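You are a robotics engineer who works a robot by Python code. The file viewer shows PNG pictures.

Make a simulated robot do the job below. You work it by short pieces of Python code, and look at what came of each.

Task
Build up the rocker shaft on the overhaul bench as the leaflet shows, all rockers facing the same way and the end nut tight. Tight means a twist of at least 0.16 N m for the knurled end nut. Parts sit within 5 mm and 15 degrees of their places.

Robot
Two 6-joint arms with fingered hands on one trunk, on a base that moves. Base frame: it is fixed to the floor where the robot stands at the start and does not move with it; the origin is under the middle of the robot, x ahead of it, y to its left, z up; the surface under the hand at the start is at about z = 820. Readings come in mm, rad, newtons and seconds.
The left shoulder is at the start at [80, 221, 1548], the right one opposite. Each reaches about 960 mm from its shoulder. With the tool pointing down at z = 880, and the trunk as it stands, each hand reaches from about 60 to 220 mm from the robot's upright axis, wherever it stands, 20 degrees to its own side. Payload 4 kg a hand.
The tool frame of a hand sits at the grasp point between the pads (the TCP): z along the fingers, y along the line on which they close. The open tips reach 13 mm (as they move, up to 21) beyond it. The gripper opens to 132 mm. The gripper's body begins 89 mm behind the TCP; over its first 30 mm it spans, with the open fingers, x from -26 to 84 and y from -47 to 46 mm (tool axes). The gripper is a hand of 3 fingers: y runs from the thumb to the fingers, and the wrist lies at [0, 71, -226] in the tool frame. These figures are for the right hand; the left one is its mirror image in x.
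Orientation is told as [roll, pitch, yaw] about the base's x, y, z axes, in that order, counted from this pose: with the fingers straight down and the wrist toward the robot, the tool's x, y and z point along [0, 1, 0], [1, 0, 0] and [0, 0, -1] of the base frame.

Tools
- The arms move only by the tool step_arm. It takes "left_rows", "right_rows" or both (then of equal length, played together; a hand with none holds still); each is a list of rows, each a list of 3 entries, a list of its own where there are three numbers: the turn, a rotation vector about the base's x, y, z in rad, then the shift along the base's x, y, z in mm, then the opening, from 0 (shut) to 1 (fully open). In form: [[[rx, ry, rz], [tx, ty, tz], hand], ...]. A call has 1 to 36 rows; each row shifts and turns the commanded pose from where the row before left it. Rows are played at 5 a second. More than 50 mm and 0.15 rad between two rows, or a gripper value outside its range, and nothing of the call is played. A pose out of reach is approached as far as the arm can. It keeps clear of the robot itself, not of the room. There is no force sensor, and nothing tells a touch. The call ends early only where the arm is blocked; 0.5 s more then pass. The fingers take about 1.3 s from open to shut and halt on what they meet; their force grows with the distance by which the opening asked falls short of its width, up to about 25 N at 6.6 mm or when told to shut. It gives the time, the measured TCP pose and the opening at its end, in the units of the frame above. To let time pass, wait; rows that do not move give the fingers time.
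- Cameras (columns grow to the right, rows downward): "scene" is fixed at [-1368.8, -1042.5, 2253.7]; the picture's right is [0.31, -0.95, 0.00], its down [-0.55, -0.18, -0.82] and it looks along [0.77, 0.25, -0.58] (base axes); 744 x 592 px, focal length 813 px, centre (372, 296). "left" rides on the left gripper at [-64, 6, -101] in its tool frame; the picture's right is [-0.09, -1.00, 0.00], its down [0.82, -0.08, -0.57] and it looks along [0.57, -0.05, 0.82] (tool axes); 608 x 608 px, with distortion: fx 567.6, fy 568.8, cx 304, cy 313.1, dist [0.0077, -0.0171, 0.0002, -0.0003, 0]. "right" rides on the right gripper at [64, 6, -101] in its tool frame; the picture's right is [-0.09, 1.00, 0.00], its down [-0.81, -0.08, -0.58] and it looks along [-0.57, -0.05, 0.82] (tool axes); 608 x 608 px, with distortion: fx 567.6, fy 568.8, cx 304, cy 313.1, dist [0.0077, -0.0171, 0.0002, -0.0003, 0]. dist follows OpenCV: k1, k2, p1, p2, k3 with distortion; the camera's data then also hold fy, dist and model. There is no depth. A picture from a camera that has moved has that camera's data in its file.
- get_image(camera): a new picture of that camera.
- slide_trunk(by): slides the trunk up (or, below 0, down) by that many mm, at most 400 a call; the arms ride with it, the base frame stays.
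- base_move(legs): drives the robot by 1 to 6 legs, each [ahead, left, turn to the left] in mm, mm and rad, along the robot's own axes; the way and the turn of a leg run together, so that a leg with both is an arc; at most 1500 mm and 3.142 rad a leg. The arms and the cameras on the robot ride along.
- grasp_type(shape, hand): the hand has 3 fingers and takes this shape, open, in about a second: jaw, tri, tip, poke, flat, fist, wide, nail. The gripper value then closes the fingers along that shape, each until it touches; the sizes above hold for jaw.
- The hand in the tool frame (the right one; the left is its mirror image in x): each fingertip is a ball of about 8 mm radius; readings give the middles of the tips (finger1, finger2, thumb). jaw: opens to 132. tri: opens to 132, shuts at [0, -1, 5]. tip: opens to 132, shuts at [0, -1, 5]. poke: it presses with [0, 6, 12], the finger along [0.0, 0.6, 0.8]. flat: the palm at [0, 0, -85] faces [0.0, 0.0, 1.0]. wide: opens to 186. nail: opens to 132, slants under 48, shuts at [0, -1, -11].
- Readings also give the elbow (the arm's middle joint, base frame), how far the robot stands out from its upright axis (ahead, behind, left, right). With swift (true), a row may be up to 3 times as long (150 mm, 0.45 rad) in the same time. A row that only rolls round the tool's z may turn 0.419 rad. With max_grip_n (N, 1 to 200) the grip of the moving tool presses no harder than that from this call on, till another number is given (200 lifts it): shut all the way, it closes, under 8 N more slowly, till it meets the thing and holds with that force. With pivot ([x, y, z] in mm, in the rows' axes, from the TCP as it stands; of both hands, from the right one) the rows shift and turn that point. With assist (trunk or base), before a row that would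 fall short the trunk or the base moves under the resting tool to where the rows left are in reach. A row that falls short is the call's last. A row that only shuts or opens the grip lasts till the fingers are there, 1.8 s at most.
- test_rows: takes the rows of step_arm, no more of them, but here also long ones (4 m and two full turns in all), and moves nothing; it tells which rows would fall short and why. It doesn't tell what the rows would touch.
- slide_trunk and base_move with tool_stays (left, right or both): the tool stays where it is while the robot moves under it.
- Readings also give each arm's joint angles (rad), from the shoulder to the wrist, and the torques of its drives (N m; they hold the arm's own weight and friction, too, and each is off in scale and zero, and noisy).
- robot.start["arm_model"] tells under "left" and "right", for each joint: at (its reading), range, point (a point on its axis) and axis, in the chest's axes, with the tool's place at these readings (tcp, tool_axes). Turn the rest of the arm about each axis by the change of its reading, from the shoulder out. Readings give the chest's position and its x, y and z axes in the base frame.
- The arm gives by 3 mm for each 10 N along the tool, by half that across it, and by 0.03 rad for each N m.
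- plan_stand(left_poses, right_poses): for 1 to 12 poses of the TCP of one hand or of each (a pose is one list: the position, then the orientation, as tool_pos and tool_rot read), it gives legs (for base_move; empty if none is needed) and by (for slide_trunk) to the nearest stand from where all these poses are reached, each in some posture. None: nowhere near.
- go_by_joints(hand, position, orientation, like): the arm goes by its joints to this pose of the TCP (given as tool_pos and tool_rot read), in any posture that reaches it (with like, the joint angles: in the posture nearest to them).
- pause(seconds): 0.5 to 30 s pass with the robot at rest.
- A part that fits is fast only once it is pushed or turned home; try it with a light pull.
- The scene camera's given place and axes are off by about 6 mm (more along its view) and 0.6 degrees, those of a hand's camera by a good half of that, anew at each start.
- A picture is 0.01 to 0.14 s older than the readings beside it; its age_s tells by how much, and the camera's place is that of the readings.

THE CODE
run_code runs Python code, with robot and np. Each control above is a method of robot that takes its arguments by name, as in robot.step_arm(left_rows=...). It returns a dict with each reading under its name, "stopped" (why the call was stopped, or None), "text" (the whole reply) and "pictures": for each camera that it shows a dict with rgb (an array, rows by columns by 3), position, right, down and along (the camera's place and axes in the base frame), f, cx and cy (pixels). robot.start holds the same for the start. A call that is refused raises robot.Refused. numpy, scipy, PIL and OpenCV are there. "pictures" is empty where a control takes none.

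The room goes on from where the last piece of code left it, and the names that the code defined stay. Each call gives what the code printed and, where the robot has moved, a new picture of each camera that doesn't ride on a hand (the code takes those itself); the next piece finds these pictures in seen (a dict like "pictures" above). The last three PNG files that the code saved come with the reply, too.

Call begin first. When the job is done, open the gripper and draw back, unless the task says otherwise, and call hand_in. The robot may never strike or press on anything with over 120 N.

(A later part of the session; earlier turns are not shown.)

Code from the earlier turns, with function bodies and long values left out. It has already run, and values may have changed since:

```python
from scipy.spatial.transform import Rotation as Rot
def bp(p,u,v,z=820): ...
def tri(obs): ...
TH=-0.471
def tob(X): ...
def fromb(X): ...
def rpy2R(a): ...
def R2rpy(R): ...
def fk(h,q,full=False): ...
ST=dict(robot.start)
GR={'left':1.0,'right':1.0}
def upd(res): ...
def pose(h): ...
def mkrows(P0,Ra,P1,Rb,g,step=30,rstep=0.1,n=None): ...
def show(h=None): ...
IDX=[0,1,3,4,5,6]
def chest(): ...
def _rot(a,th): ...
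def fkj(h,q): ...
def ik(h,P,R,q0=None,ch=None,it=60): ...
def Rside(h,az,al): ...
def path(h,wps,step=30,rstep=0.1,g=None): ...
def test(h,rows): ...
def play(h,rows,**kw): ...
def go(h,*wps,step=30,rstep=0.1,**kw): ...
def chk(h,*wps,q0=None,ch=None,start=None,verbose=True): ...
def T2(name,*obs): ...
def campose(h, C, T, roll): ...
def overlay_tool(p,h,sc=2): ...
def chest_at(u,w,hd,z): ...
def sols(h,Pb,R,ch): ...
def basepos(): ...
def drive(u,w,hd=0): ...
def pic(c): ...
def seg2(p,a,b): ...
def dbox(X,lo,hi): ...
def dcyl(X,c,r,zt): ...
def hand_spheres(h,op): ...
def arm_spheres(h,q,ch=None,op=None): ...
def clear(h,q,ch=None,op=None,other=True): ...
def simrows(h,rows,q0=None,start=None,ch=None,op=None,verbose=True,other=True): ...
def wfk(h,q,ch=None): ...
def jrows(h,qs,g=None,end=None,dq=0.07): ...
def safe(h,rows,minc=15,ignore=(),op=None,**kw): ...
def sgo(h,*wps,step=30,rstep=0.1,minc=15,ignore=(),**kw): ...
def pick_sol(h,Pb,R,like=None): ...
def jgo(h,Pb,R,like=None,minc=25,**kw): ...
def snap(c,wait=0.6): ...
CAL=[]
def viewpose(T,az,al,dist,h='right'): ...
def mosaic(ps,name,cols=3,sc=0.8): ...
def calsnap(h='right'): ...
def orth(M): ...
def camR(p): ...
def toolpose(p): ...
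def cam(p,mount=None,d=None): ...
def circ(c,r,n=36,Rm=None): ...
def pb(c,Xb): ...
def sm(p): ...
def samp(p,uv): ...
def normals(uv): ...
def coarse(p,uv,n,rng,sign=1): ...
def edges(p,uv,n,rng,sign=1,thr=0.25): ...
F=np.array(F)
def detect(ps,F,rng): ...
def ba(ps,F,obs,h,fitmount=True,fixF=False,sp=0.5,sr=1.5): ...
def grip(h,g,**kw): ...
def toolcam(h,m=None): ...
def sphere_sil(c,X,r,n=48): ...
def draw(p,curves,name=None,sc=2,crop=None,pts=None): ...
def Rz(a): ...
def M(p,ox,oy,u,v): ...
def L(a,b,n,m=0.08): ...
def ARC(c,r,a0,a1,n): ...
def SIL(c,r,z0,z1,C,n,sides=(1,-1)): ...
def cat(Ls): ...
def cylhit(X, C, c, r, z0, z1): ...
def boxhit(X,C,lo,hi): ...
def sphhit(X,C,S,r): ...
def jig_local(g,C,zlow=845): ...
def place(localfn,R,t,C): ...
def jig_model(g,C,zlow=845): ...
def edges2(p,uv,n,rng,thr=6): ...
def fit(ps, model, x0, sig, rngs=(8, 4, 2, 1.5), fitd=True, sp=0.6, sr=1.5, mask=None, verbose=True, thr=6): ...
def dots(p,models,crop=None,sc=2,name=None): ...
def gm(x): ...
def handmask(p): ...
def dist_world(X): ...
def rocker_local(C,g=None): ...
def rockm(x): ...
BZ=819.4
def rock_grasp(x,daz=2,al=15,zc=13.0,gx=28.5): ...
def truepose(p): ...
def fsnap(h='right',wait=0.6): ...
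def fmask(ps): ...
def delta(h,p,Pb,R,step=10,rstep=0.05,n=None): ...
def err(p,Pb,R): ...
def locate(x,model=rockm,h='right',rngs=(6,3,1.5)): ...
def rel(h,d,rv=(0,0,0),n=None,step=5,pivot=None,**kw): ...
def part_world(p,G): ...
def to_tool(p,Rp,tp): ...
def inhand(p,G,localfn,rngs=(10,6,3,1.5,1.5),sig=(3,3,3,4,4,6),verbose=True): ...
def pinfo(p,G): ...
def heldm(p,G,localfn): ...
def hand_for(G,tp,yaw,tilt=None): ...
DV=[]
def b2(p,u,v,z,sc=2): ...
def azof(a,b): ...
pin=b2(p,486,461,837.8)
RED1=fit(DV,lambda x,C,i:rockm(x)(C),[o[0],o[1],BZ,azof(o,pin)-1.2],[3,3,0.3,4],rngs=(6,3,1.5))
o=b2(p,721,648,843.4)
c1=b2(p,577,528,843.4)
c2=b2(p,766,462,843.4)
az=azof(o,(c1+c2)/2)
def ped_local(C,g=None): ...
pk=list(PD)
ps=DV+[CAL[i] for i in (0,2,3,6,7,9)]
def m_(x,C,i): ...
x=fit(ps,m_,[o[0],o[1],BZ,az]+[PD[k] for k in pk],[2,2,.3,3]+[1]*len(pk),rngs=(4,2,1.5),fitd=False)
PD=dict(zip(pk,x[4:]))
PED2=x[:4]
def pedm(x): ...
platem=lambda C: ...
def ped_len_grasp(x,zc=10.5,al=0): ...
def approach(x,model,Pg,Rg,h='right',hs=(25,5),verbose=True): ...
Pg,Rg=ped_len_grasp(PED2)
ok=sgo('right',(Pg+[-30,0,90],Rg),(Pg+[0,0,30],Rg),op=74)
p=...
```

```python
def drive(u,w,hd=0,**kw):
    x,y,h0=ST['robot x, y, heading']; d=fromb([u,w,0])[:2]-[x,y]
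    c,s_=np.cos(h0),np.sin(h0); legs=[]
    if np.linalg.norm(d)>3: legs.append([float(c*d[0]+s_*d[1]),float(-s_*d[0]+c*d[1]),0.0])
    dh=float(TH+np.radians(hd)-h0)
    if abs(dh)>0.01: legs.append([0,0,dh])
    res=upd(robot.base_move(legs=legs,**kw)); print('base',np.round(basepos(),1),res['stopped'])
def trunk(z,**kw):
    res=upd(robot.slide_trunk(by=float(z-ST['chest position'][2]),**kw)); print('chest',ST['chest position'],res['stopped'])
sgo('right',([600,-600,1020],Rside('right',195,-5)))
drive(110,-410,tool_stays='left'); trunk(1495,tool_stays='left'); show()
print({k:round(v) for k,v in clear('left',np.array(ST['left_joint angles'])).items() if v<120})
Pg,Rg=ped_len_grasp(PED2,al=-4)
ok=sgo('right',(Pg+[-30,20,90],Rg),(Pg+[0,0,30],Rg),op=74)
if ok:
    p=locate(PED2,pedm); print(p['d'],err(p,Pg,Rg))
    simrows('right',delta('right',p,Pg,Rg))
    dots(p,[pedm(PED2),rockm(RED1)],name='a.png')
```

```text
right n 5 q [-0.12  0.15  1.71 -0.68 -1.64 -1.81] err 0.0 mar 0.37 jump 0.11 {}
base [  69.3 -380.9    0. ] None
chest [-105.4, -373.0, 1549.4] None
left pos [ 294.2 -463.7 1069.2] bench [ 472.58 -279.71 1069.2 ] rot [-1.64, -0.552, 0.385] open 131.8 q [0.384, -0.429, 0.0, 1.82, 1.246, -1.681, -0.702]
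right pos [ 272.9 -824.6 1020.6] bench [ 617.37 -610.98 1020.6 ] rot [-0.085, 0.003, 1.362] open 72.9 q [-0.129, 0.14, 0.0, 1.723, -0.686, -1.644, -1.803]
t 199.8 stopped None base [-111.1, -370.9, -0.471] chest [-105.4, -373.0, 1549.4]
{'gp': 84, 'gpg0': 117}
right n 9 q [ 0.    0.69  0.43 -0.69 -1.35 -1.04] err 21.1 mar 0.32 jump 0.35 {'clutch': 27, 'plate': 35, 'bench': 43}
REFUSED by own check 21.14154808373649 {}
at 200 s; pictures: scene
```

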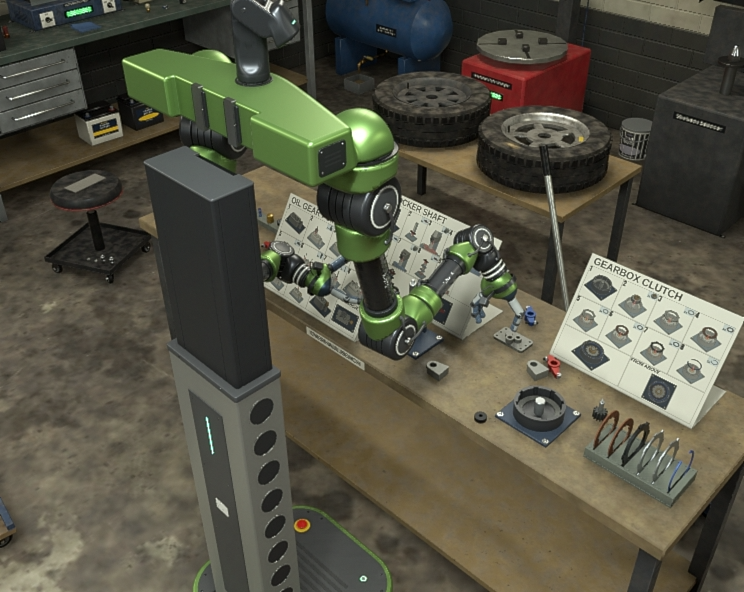

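```python
print(ST['text'][:300])
LPARK_Q=np.array([0.55,-0.05,0,2.1,1.0,-1.4,0.0])
print(tob(wfk('left',LPARK_Q)[0]))
ok=safe('left',jrows('left',[LPARK_Q]),minc=30)
if ok:
    drive(110,-410); trunk(1495); show()
    print({k:round(v) for k,v in clear('left',np.array(ST['left_joint angles'])).items() if v<120})
```

```text
time: 199.8
left_tool_pos: [294.2, -463.7, 1069.2]
left_tool_rot: [-1.64, -0.552, 0.385]
left_opening: 131.8
left_shape: jaw
left_fingertips: [[-12.0, 73.8, 4.8], [12.1, 74.1, 4.8], [-0.3, -74.8, 3.5]]
left_joint angles: [0.384, -0.429, 0.0, 1.82, 1.246, -1.681, -0.702]
left_joint torques: [1.15, -0
[ 666.54  -39.1  1257.76]
left n 11 q [ 0.55 -0.05  2.1   1.   -1.4   0.  ] err 0.0 mar 0.35 jump 0.06 {'gp': 22}
REFUSED by own check 0.0034706071115462407 {'gp': 22.0671133124524}
at 200 s; pictures: none, as the robot has not moved
```

```python
Q1=np.array([0.45,-0.42,0,2.1,1.2,-1.6,-0.4]); LPARK_Q=np.array([0.6,-0.3,0,2.3,1.0,-1.6,0.0])
print(tob(wfk('left',Q1)[0]),tob(wfk('left',LPARK_Q)[0]))
ok=safe('left',jrows('left',[Q1,LPARK_Q]),minc=30)
if ok:
    print({k:round(v) for k,v in clear('left',np.array(ST['left_joint angles']),chest_at(110,-410,0,1495)).items() if v<120})
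    drive(110,-410); trunk(1495); show()
```

```text
[ 522.87 -221.26 1150.71] [ 568.07  -97.97 1212.34]
left n 11 q [ 0.6 -0.3  2.3  1.  -1.6  0. ] err 0.0 mar 0.27 jump 0.07 {}
NOT PLAYED left hand would fall short: row 1 (row 1: the arm would meet the robot's body; short by 4.0 mm and 0.017 rad; another posture of the arm reaches the last pose; with assist the robot looks for a place from which the rows are in reach)
left fingertips at the last pose, as now bent (base frame): [[501.0, -311.0, 1268.0], [507.0, -297.0, 1250.0], [429.0, -392.0, 1165.0]]
at 200 s; pictures: scene
```

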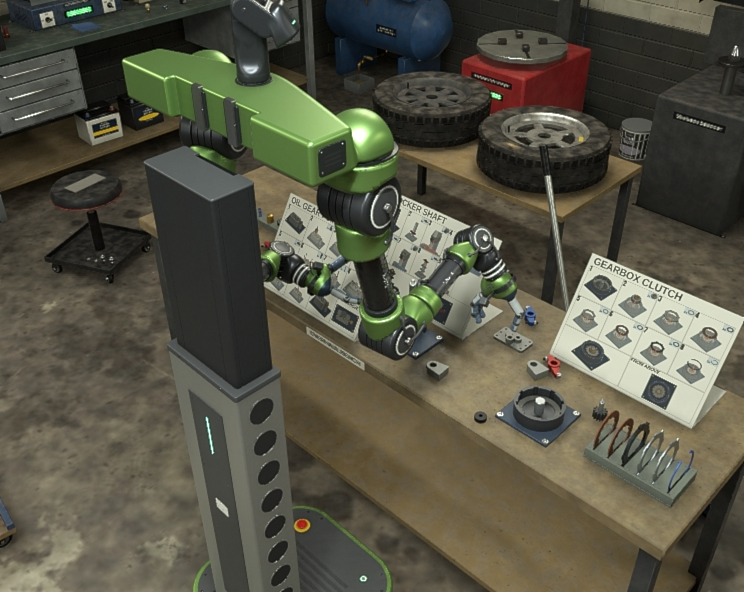

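```python
Q1=np.array([0.3,-0.36,0,2.05,1.2,-1.65,-0.5]); LPARK_Q=np.array([0.45,-0.25,0,2.35,1.0,-1.6,0.0])
print(tob(wfk('left',Q1)[0]),tob(wfk('left',LPARK_Q)[0]))
ok=safe('left',jrows('left',[Q1,LPARK_Q]),minc=30)
if ok:
    print({k:round(v) for k,v in clear('left',np.array(ST['left_joint angles']),chest_at(110,-410,0,1495)).items() if v<120})
    drive(110,-410); trunk(1495); show()
```

```text
[ 517.1  -280.05 1153.15] [ 583.89 -155.41 1254.23]
left n 12 q [ 0.45 -0.25  2.35  1.   -1.6   0.  ] err 0.0 mar 0.22 jump 0.06 {}
{'gp': 52}
base [ 112.6 -408.9    0. ] None
chest [-81.2, -417.9, 1494.7] None
left pos [ 473.6 -449.2 1200. ] bench [ 625.87 -185.38 1200.  ] rot [-1.499, -0.755, 0.78] open 131.8 q [0.459, -0.262, 0.0, 2.356, 1.005, -1.602, -0.009]
right pos [ 297.4 -868.1  966.6] bench [ 658.94 -638.62  966.6 ] rot [-0.087, 0.005, 1.362] open 72.9 q [-0.129, 0.138, 0.0, 1.726, -0.686, -1.646, -1.803]
t 205.9 stopped None base [-85.3, -415.3, -0.471] chest [-81.2, -417.9, 1494.7]
at 206 s; pictures: scene
```

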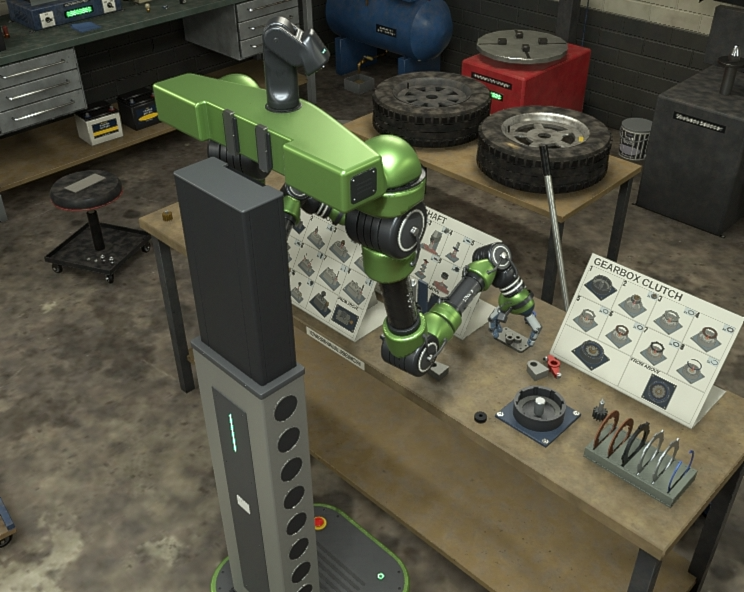

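```python
Pg,Rg=ped_len_grasp(PED2,al=-4)
ok=sgo('right',(Pg+[-20,10,90],Rg),(Pg+[0,0,30],Rg),op=74)
if ok:
    p=locate(PED2,pedm); print(p['d'],err(p,Pg,Rg))
    simrows('right',delta('right',p,Pg,Rg))
    dots(p,[pedm(PED2),rockm(RED1)],name='a.png')
```

```text
right n 9 q [-0.05  0.48  0.94 -0.68 -1.61 -1.18] err 0.0 mar 0.20 jump 0.12 {'plate': 24, 'bench': 31, 'clutch': 38}
[-0.16 -0.48 -0.83  1.22  0.64  0.31] (array([  1.28,   0.04, -29.41]), array([-0.16, -0.04,  0.  ]))
right n 3 q [-0.05  0.52  0.8  -0.68 -1.53 -1.11] err 0.0 mar 0.42 jump 0.07 {'bench': 3, 'plate': 16, 'clutch': 36}
at 209 s; pictures: scene, a.png
```

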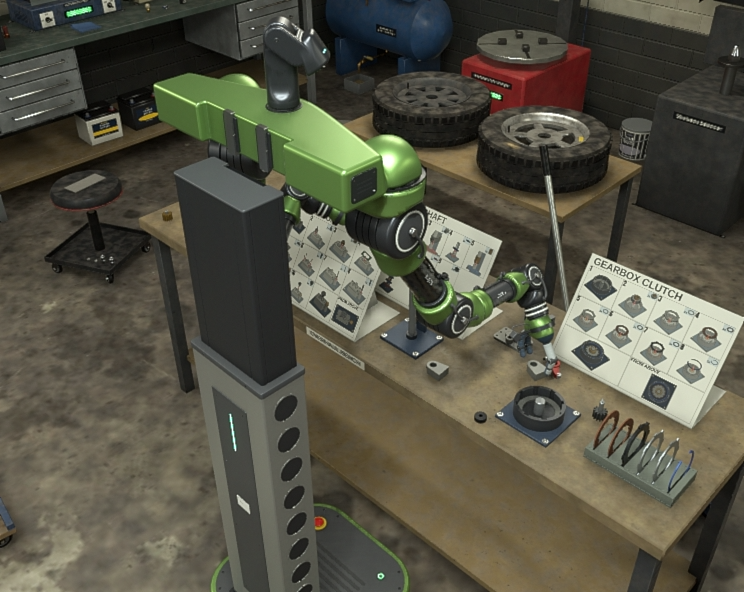

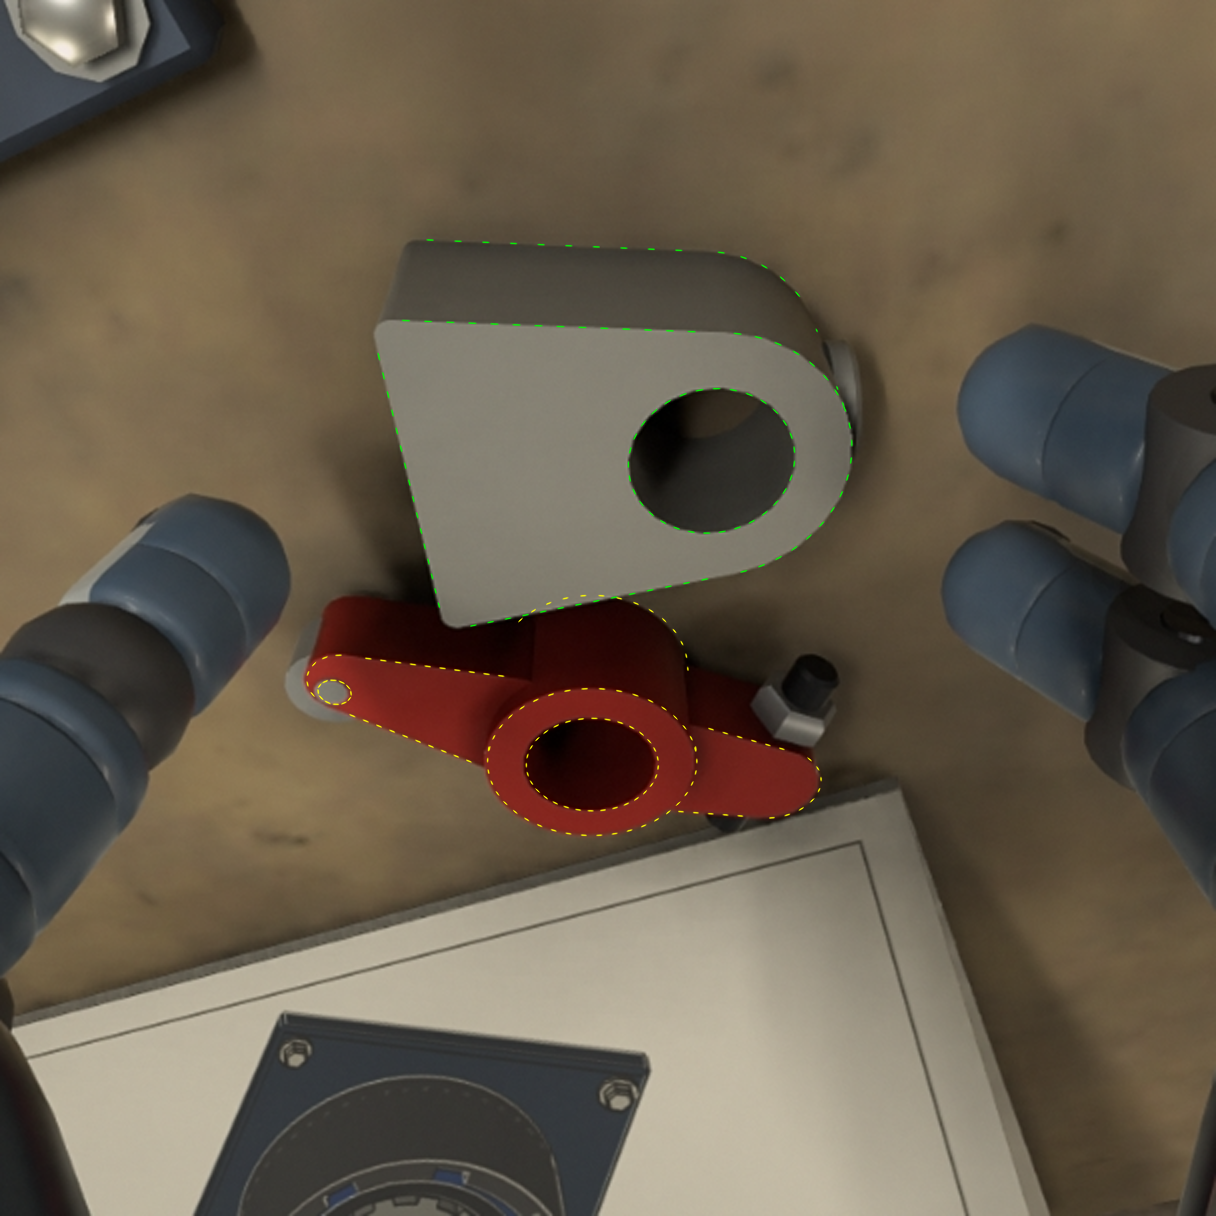

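```python
def close(h,g0,g1,N,n=None):
    n=n or max(3,int((g0-g1)*132/3.2))
    rows=[[[0,0,0],[0,0,0],float(g)] for g in np.linspace(g0,max(g1,0),n+1)[1:]]
    upd(robot.step_arm(**{h+'_rows':rows},max_grip_n=N)); grip(h,0.0)
def hold(G,localfn,h='right',rngs=(10,6,3,1.5,1.5),wait=0.6):
    p=fsnap(h,wait); G=inhand(p,G,localfn,rngs=rngs,verbose=False)
    print(pinfo(p,G),'| n',len(p['E']),'open',ST[h+'_opening'],'tips',np.round((p['tips']-G[1])@G[0],1).tolist())
    return p,G
p=approach(PED2,pedm,Pg,Rg,hs=(30,6))
G=to_tool(p,Rz(np.radians(PED2[3])),PED2[:3])
close('right',0.56,0.34,18)
p,G=hold(G,ped_local)
rel('right',[0,0,10],n=4)
p,G=hold(G,ped_local)
dots(p,[heldm(p,G,ped_local)],name='a.png')
```

```text
d [ 0.22 -0.49  0.08  1.9   0.38 -0.36] err (array([-1.27, -0.5 , -5.6 ]), array([-0.16, -0.01, -0.01]))
d [ 0.01  0.68 -0.68  1.47 -0.1  -0.73] err (array([ 0.19,  0.37, -0.13]), array([ 0.51, -0.06, -0.06]))
part at [ 731.76 -665.58  820.4 ] yaw -108.4 tilt(u,w) [ 1.14 -0.01] | n 109 open 48.2 tips [[-18.7, -13.7, 8.2], [-24.3, 10.1, 10.4], [43.2, 0.5, 11.7]]
part at [ 730.46 -664.4   830.25] yaw -108.4 tilt(u,w) [1.59 0.06] | n 110 open 48.2 tips [[-18.7, -13.7, 8.3], [-24.3, 10.1, 10.6], [43.2, 0.4, 11.8]]
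at 219 s; pictures: scene, a.png
```

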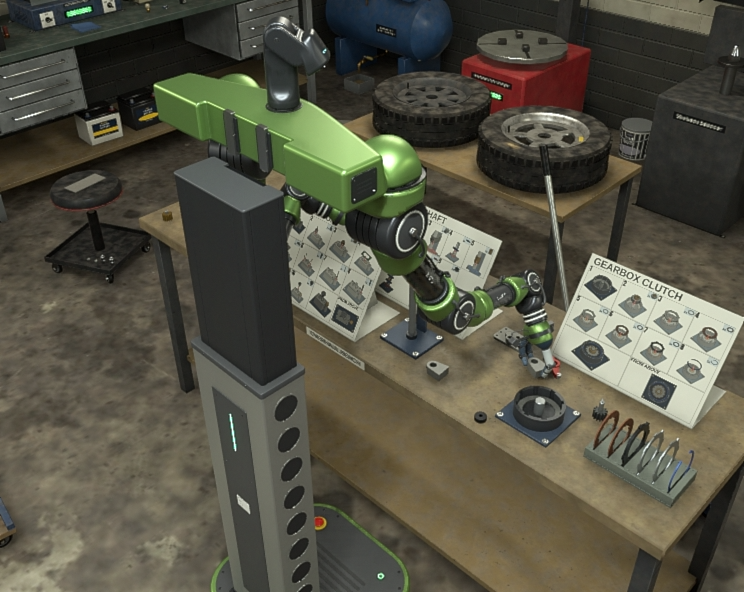

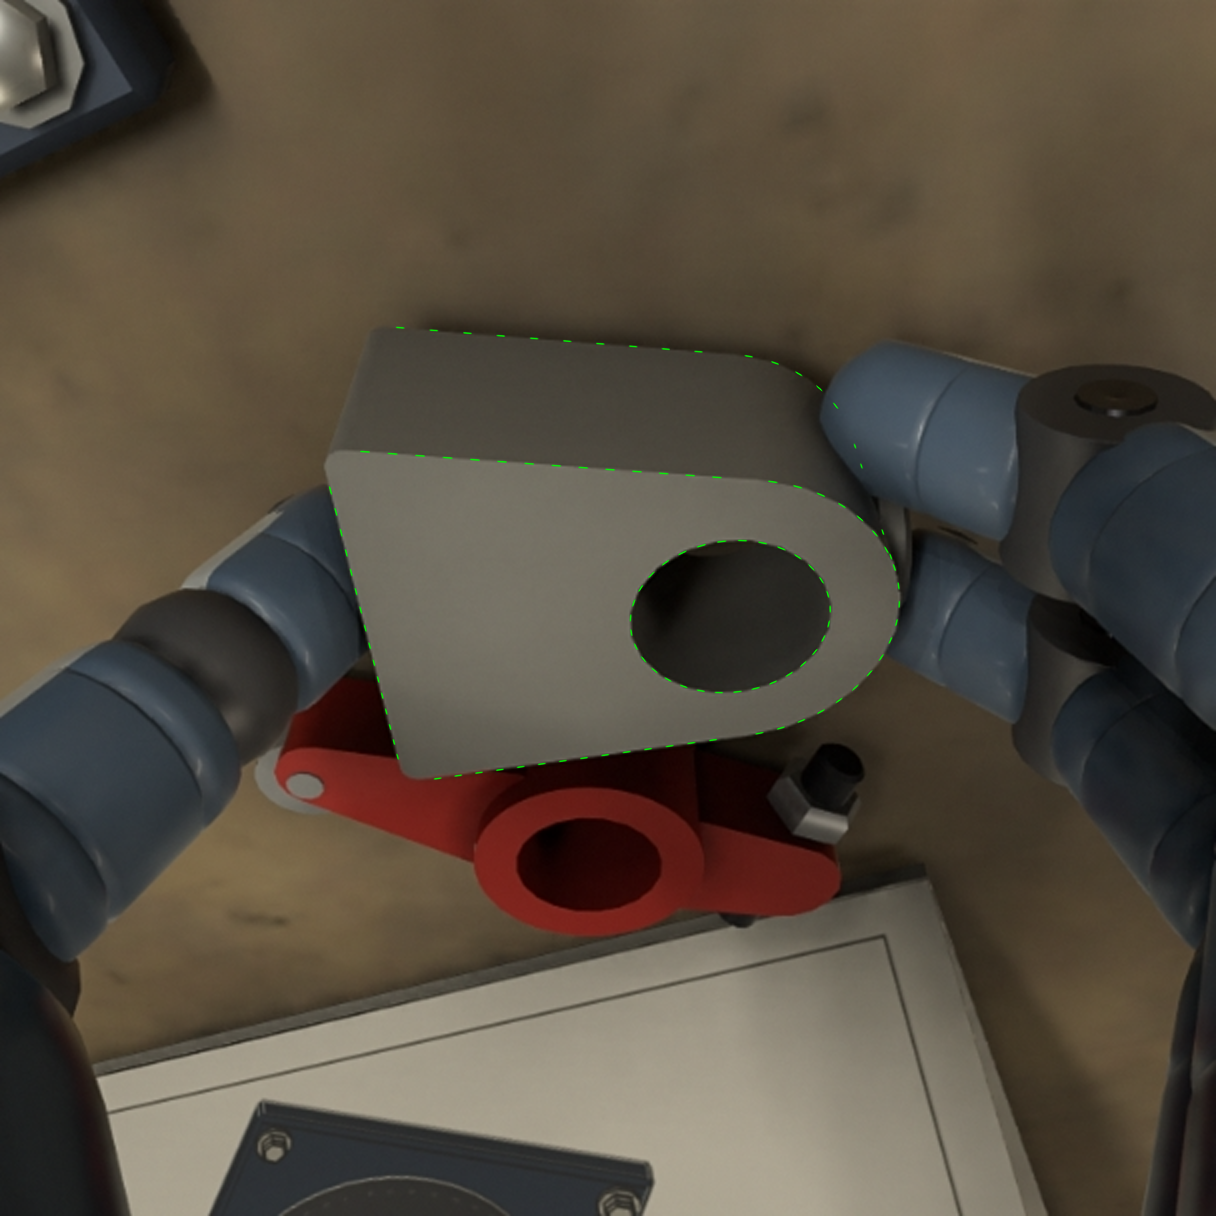

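```python
def carry(G,tp,yaw,h='right',step=12,rstep=0.06,minc=8,ignore=('bench',),op=None):
    Pt,Rt=hand_for(G,tp,yaw); return safe(h,path(h,[(Pt,Rt)],step,rstep),minc,ignore,op=op)
carry(G,[665,-612,835],-100); p,G=hold(G,ped_local)
carry(G,[590,-600,835],-55); p,G=hold(G,ped_local)
carry(G,[520,-600,835],-5); p,G=hold(G,ped_local)
dots(p,[heldm(p,G,ped_local)],name='a.png')
```

```text
right n 7 q [-0.17  0.24  1.26 -0.69 -1.63 -1.23] err 0.0 mar 0.37 jump 0.07 {'bench': 11, 'plate': 26, 'clutch': 27}
part at [ 665.32 -611.71  837.36] yaw -100.4 tilt(u,w) [ 0.28 -0.35] | n 108 open 48.2 tips [[-18.7, -13.8, 8.3], [-24.3, 10.1, 10.5], [43.2, 0.4, 11.8]]
right n 14 q [-0.18 -0.09  1.64 -0.62 -1.19 -1.88] err 0.0 mar 0.40 jump 0.05 {'bench': 16, 'clutch': 30}
part at [ 589.13 -600.66  835.98] yaw -55.0 tilt(u,w) [-0.75 -0.62] | n 110 open 48.2 tips [[-18.7, -13.8, 8.5], [-24.3, 10.1, 10.5], [43.2, 0.4, 11.9]]
right n 15 q [-0.04 -0.3   1.84  0.02 -0.84 -3.  ] err 10.3 mar 0.00 jump 0.09 {'bench': 16, 'clutch': 45}
REFUSED by own check 10.282698119865461 {}
part at [ 588.76 -600.62  835.99] yaw -55.0 tilt(u,w) [-0.73 -0.63] | n 110 open 48.2 tips [[-18.7, -13.8, 8.5], [-24.3, 10.1, 10.4], [43.2, 0.4, 11.9]]
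at 226 s; pictures: scene, a.png
```

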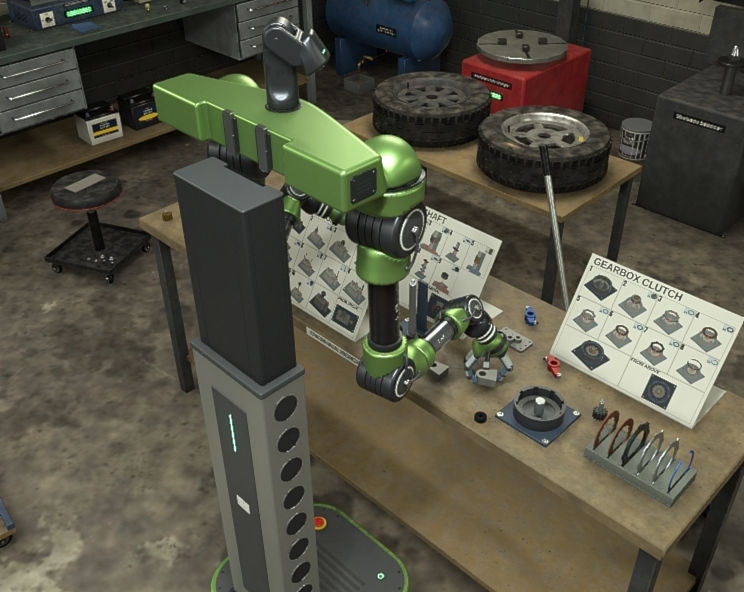

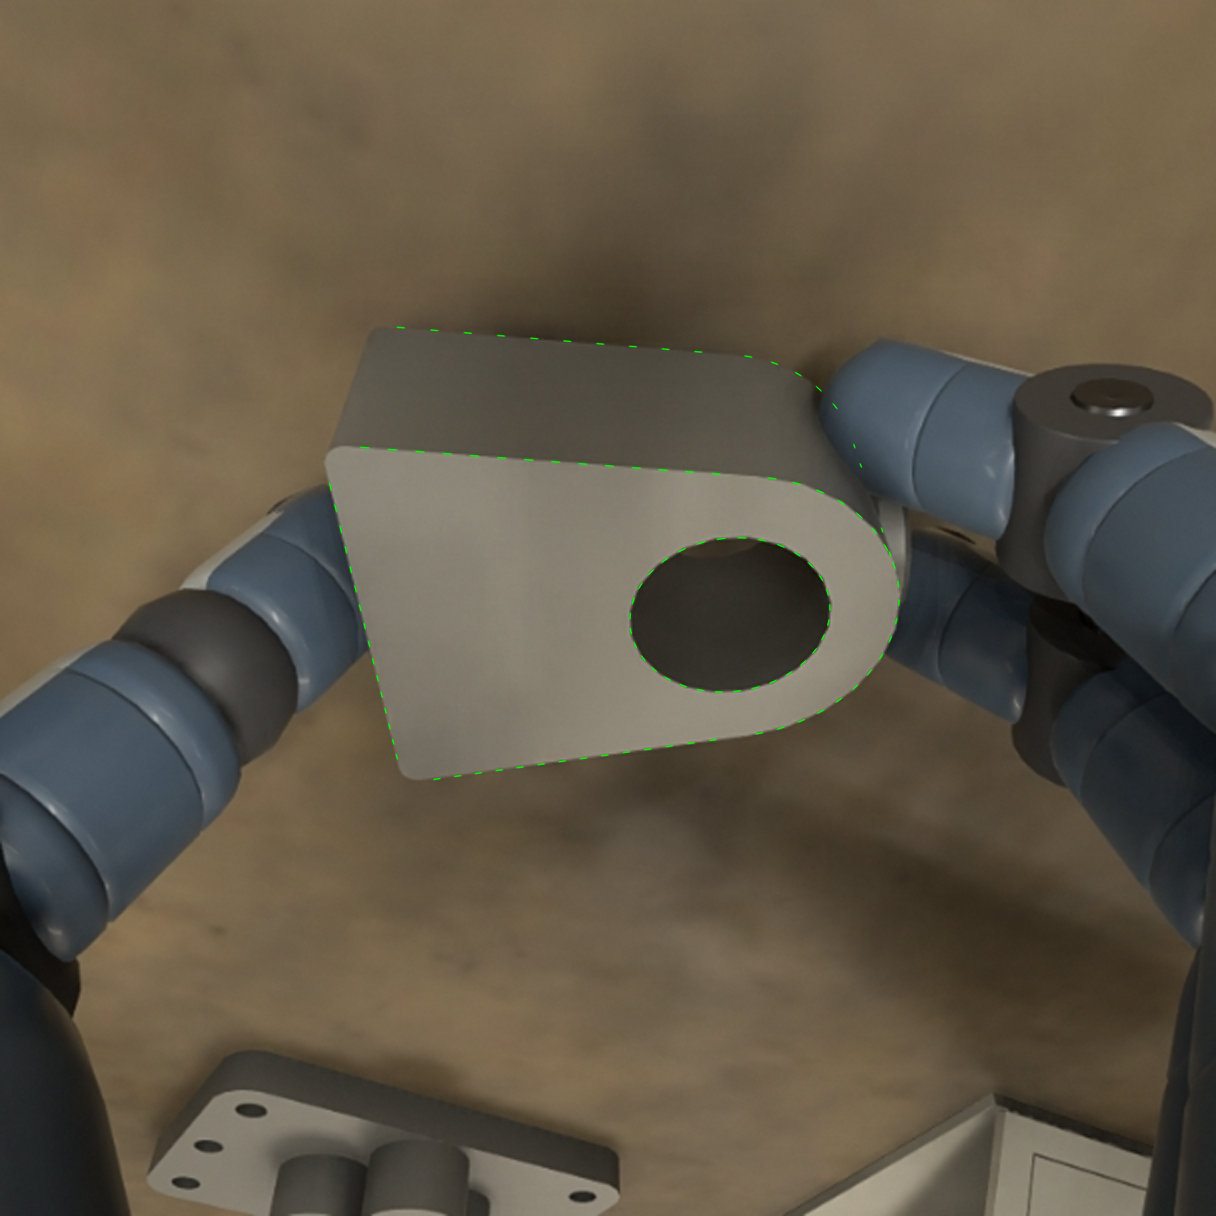

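```python
def setdown(G,localfn,z,h='right',gopen=None):
    p,G=hold(G,localfn,h); Rp,tp=part_world(p,G); yaw=np.degrees(np.arctan2(Rp[1,0],Rp[0,0]))
    Pt,Rt=hand_for(G,[tp[0],tp[1],z+2.5],yaw); play(h,delta(h,p,Pt,Rt,step=4))
    p,G=hold(G,localfn,h); Rp,tp=part_world(p,G)
    rel(h,[0,0,max(z-0.3-tp[2],-4)],n=3)
    p,G=hold(G,localfn,h); Rp,tp=part_world(p,G)
    return p,G,np.r_[tp[:2],z,np.degrees(np.arctan2(Rp[1,0],Rp[0,0]))]
def release(h,g0,g1):
    rows=[[[0,0,0],[0,0,0],float(g)] for g in np.linspace(g0,g1,5)]
    upd(robot.step_arm(**{h+'_rows':rows})); GR[h]=g1
if carry(G,[530,-592,835],-15):
    p,G,PED2=setdown(G,ped_local,BZ)
    release('right',0.36,0.56)
    rel('right',[0,0,40],n=5)
    p=fsnap(); PED2=fit([p],lambda x,C,i:pedm(x)(C),PED2,[3,3,.3,5],mask=fmask([p]))
    dots(p,[pedm(PED2)],name='a.png')
```

```text
right n 12 q [-0.11 -0.27  1.82 -0.19 -0.86 -2.71] err 0.0 mar 0.29 jump 0.08 {'bench': 16, 'clutch': 46}
part at [ 529.89 -592.07  834.07] yaw -15.0 tilt(u,w) [-0.02 -0.66] | n 111 open 48.2 tips [[-19.1, -13.9, 8.5], [-24.2, 10.3, 10.8], [42.6, 0.7, 11.2]]
part at [ 530.93 -593.51  821.29] yaw -15.0 tilt(u,w) [ 0.41 -0.36] | n 109 open 47.6 tips [[-17.4, -13.6, 8.2], [-24.6, 10.4, 10.5], [42.2, 0.7, 11.4]]
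part at [ 529.79 -592.9   820.73] yaw -15.0 tilt(u,w) [ 0.3 -0.1] | n 111 open 47.6 tips [[-17.4, -13.6, 8.2], [-24.7, 10.4, 10.5], [43.3, 0.7, 11.4]]
fit n 111 med px 0.15 x [ 530.69 -591.76  819.52  -16.68] sd [0.59 0.59 0.27 0.12]
at 237 s; pictures: scene, a.png
```

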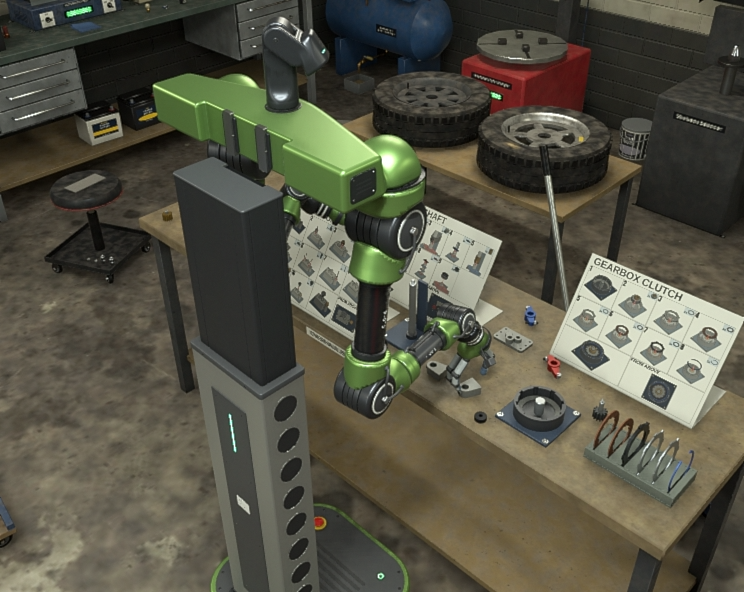

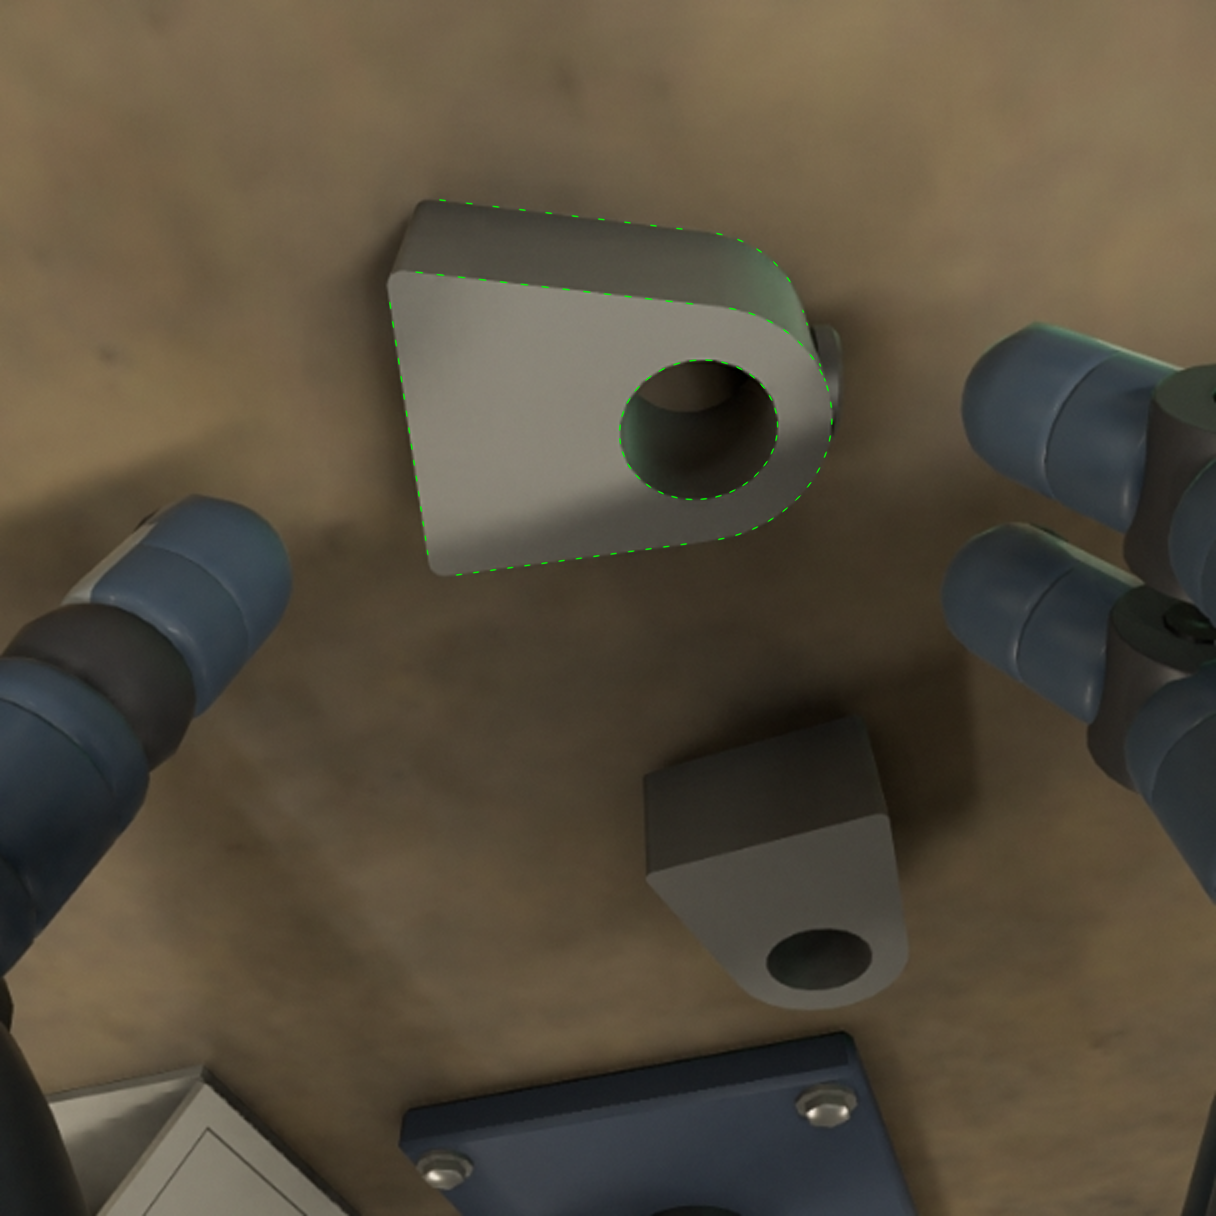

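```python
rel('right',[0,0,30],n=3); grip('right',0.27)
Pg,Rg=rock_grasp(RED1,daz=2,al=11,zc=10.7,gx=26.5); print(Pg)
ok=sgo('right',([660,-620,920],Rside('right',238,-10)),(Pg+[0,0,60],Rg),(Pg+[0,0,25],Rg),op=36)
if ok:
    p=approach(RED1,rockm,Pg,Rg,hs=(25,5))
    G=to_tool(p,Rz(np.radians(RED1[3])),RED1[:3]); print(np.round((p['tips']-G[1])@G[0],1))
    dots(p,[rockm(RED1)],name='a.png')
```

```text
[ 758.05 -718.04  834.6 ]
right n 12 q [ 0.16  0.32  1.16 -0.26 -0.8  -2.45] err 0.0 mar 0.31 jump 0.11 {'bench': 24, 'gc': 36, 'gcg1': 39, 'clutch': 53}
d [ 0.84  0.85  0.21  0.55 -0.   -0.03] err (array([ 1.77,  0.93, -4.55]), array([-0.04, -0.12,  0.05]))
d [ 1.05  0.2  -1.15  0.09  0.52  1.73] err (array([ 0.06,  0.55, -1.5 ]), array([-0.09, -0.41,  0.09]))
[[ 39.  -26.2   9.3]
 [ 15.5 -26.6  12.7]
 [ 25.7  26.2  12.5]]
at 246 s; pictures: scene, a.png
```

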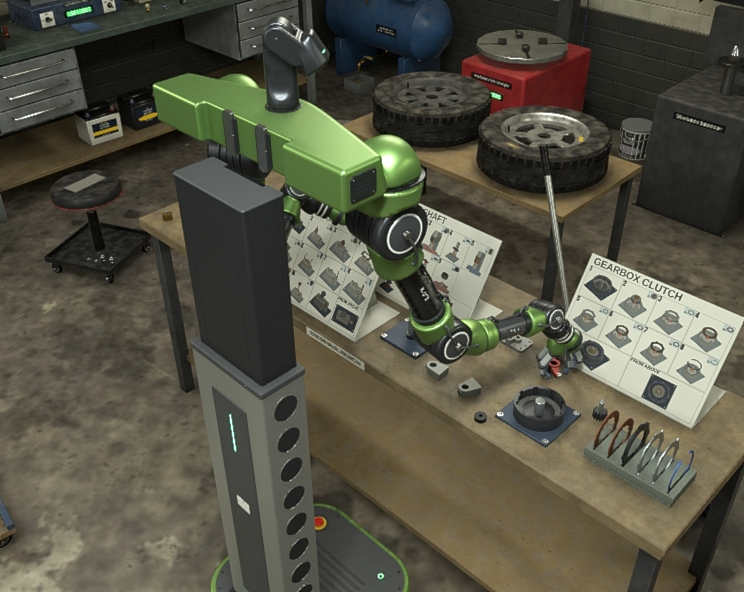

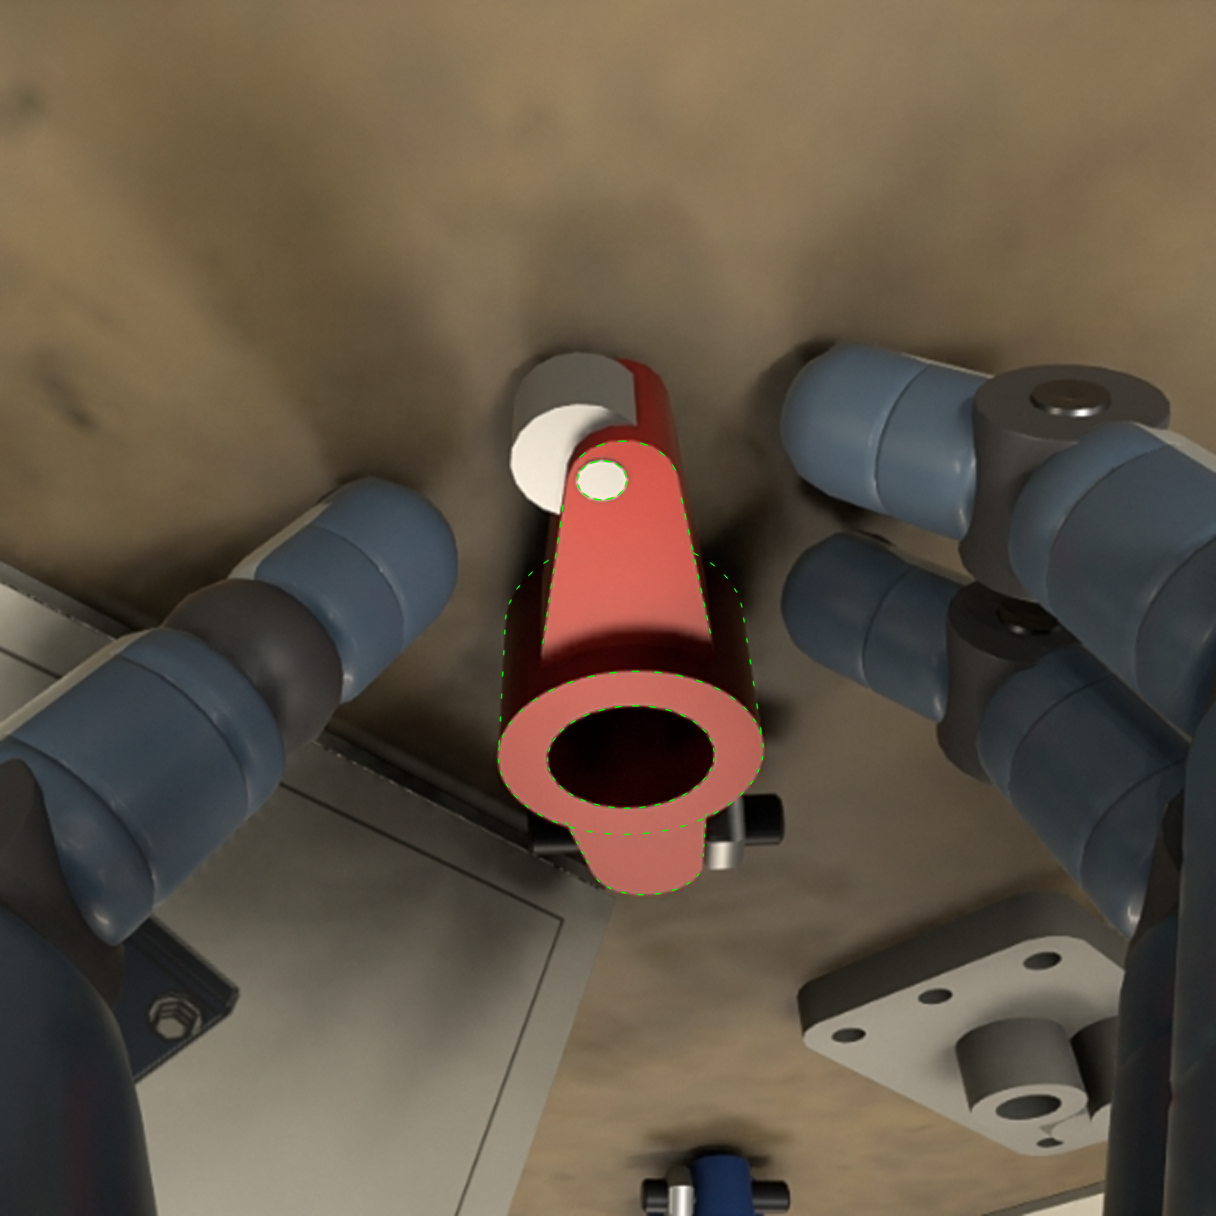

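```python
rel('right',[0,0.4,-1.8],n=2)
p=locate(RED1); print(err(p,Pg,Rg)); G=to_tool(p,Rz(np.radians(RED1[3])),RED1[:3]); print(np.round((p['tips']-G[1])@G[0],1).tolist())
close('right',0.27,0.06,18)
p,G=hold(G,rocker_local)
rel('right',[0,0,10],n=4)
p,G=hold(G,rocker_local)
dots(p,[heldm(p,G,rocker_local)],name='a.png')
```

```text
(array([ 0.19,  0.13, -0.99]), array([-0.13, -0.54,  0.06]))
[[38.8, -26.5, 8.9], [15.3, -27.0, 12.2], [25.4, 25.8, 11.9]]
part at [ 775.65 -697.87  820.95] yaw -132.6 tilt(u,w) [-0.51  0.35] | n 119 open 19.1 tips [[39.7, -11.8, 8.0], [17.0, -16.2, 12.8], [26.9, 12.8, 12.7]]
part at [ 776.17 -697.8   827.7 ] yaw -132.2 tilt(u,w) [-0.8   1.95] | n 118 open 17.8 tips [[39.8, -12.1, 8.5], [17.1, -16.3, 13.7], [27.3, 12.6, 12.8]]
at 253 s; pictures: scene, a.png
```

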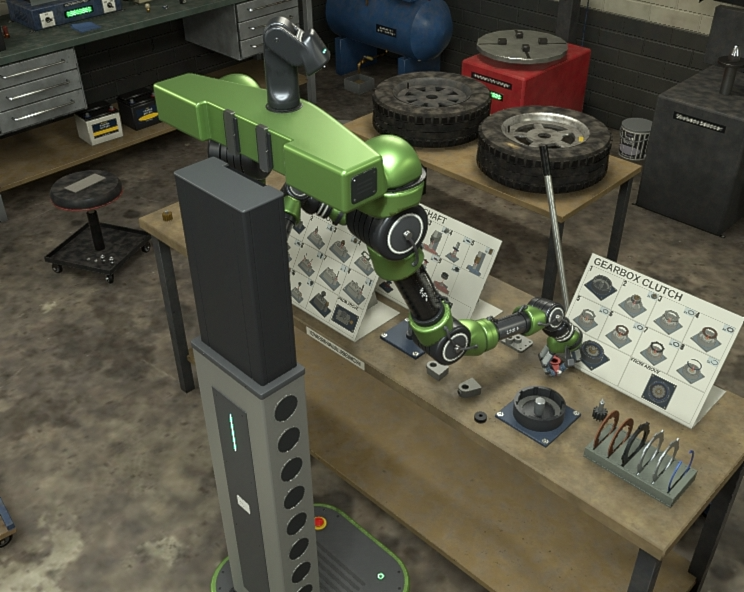

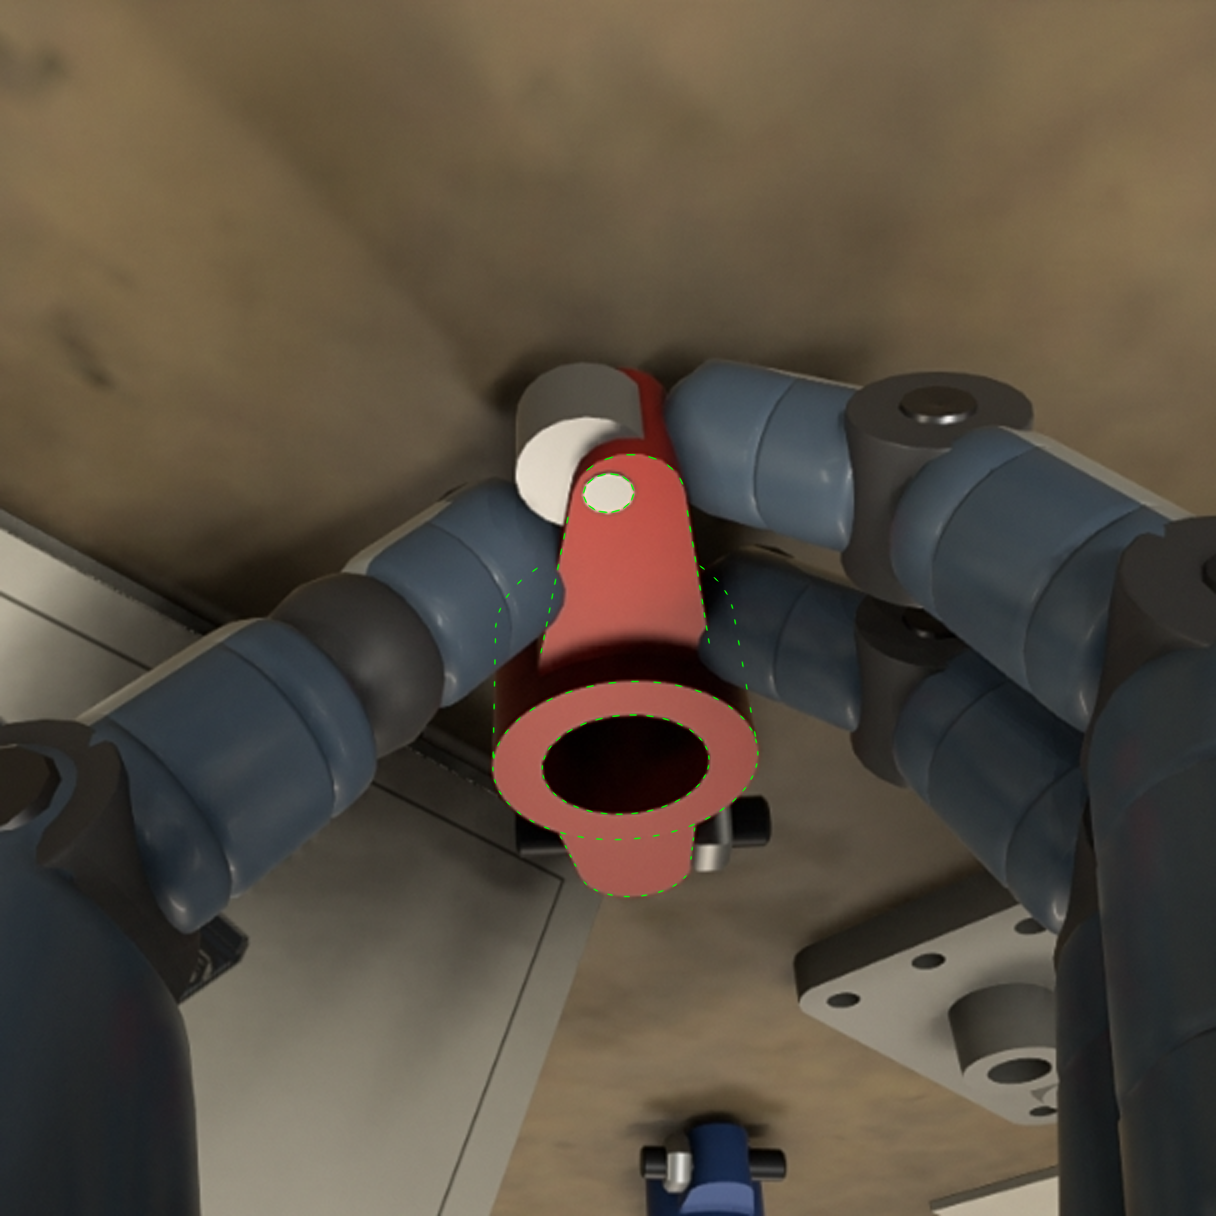

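```python
def dG(G0,G1): return 'in-hand change: rot %s deg, shift %s'%(np.degrees(Rot.from_matrix(G0[0].T@G1[0]).as_rotvec()),G0[0].T@(G1[1]-G0[1]))
G0=G
carry(G,[730,-650,832],-128,op=12); p,G=hold(G,rocker_local); print(dG(G0,G))
carry(G,[665,-570,832],-110,op=12); p,G=hold(G,rocker_local); print(dG(G0,G))
for k in range(2):
    rows=[[[0,0,0],list(fromb(d)),0.0] for d in [(0,0,12),(0,0,-12),(0,0,0),(0,0,12),(0,0,-12),(0,0,0),(15,0,0),(-15,0,0),(0,15,0),(0,-15,0)]]
    upd(robot.step_arm(right_rows=rows)); p,G=hold(G,rocker_local); print(dG(G0,G))
upd(robot.pause(seconds=10)); p,G=hold(G,rocker_local); print(dG(G0,G))
dots(p,[heldm(p,G,rocker_local)],name='a.png')
```

```text
right n 6 q [ 0.11  0.18  1.33 -0.2  -0.83 -2.49] err 0.0 mar 0.51 jump 0.04 {'bench': 10, 'clutch': 35, 'gc': 43, 'gcg1': 46}
part at [ 730.87 -650.2   830.31] yaw -128.2 tilt(u,w) [0.08 0.34] | n 119 open 17.8 tips [[39.9, -12.1, 8.5], [17.2, -16.3, 13.7], [27.3, 12.6, 12.8]]
in-hand change: rot [ 0.06 -0.08  0.01] deg, shift [-0.01  0.01 -0.05]
right n 8 q [-0.01  0.02  1.51 -0.03 -0.85 -2.76] err 0.0 mar 0.25 jump 0.04 {'bench': 12, 'clutch': 34, 'plate': 58}
part at [ 663.75 -569.03  831.47] yaw -110.1 tilt(u,w) [ 0.19 -0.07] | n 119 open 17.8 tips [[39.8, -12.2, 8.4], [17.1, -16.3, 13.7], [27.3, 12.6, 12.8]]
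in-hand change: rot [ 0.06 -0.25  0.12] deg, shift [ 0.03 -0.03 -0.1 ]
part at [ 663.71 -569.61  830.42] yaw -110.0 tilt(u,w) [ 0.18 -0.03] | n 121 open 17.8 tips [[39.8, -12.2, 8.4], [17.1, -16.3, 13.7], [27.4, 12.6, 12.8]]
in-hand change: rot [ 0.06 -0.32  0.14] deg, shift [ 0.03 -0.05 -0.14]
part at [ 663.54 -570.45  831.44] yaw -110.1 tilt(u,w) [1.18 0.74] | n 119 open 16.9 tips [[39.9, -12.5, 8.3], [16.7, -14.9, 13.7], [27.1, 13.1, 13.7]]
in-hand change: rot [-0.65 -1.34 -0.03] deg, shift [ 0.19  0.29 -0.87]
part at [ 663.62 -570.22  831.73] yaw -110.2 tilt(u,w) [0.81 0.28] | n 119 open 16.8 tips [[40.0, -12.5, 8.5], [16.8, -14.9, 13.7], [27.1, 13.1, 13.7]]
in-hand change: rot [-0.46 -0.79 -0.13] deg, shift [ 0.02  0.36 -0.68]
at 275 s; pictures: scene, a.png
```

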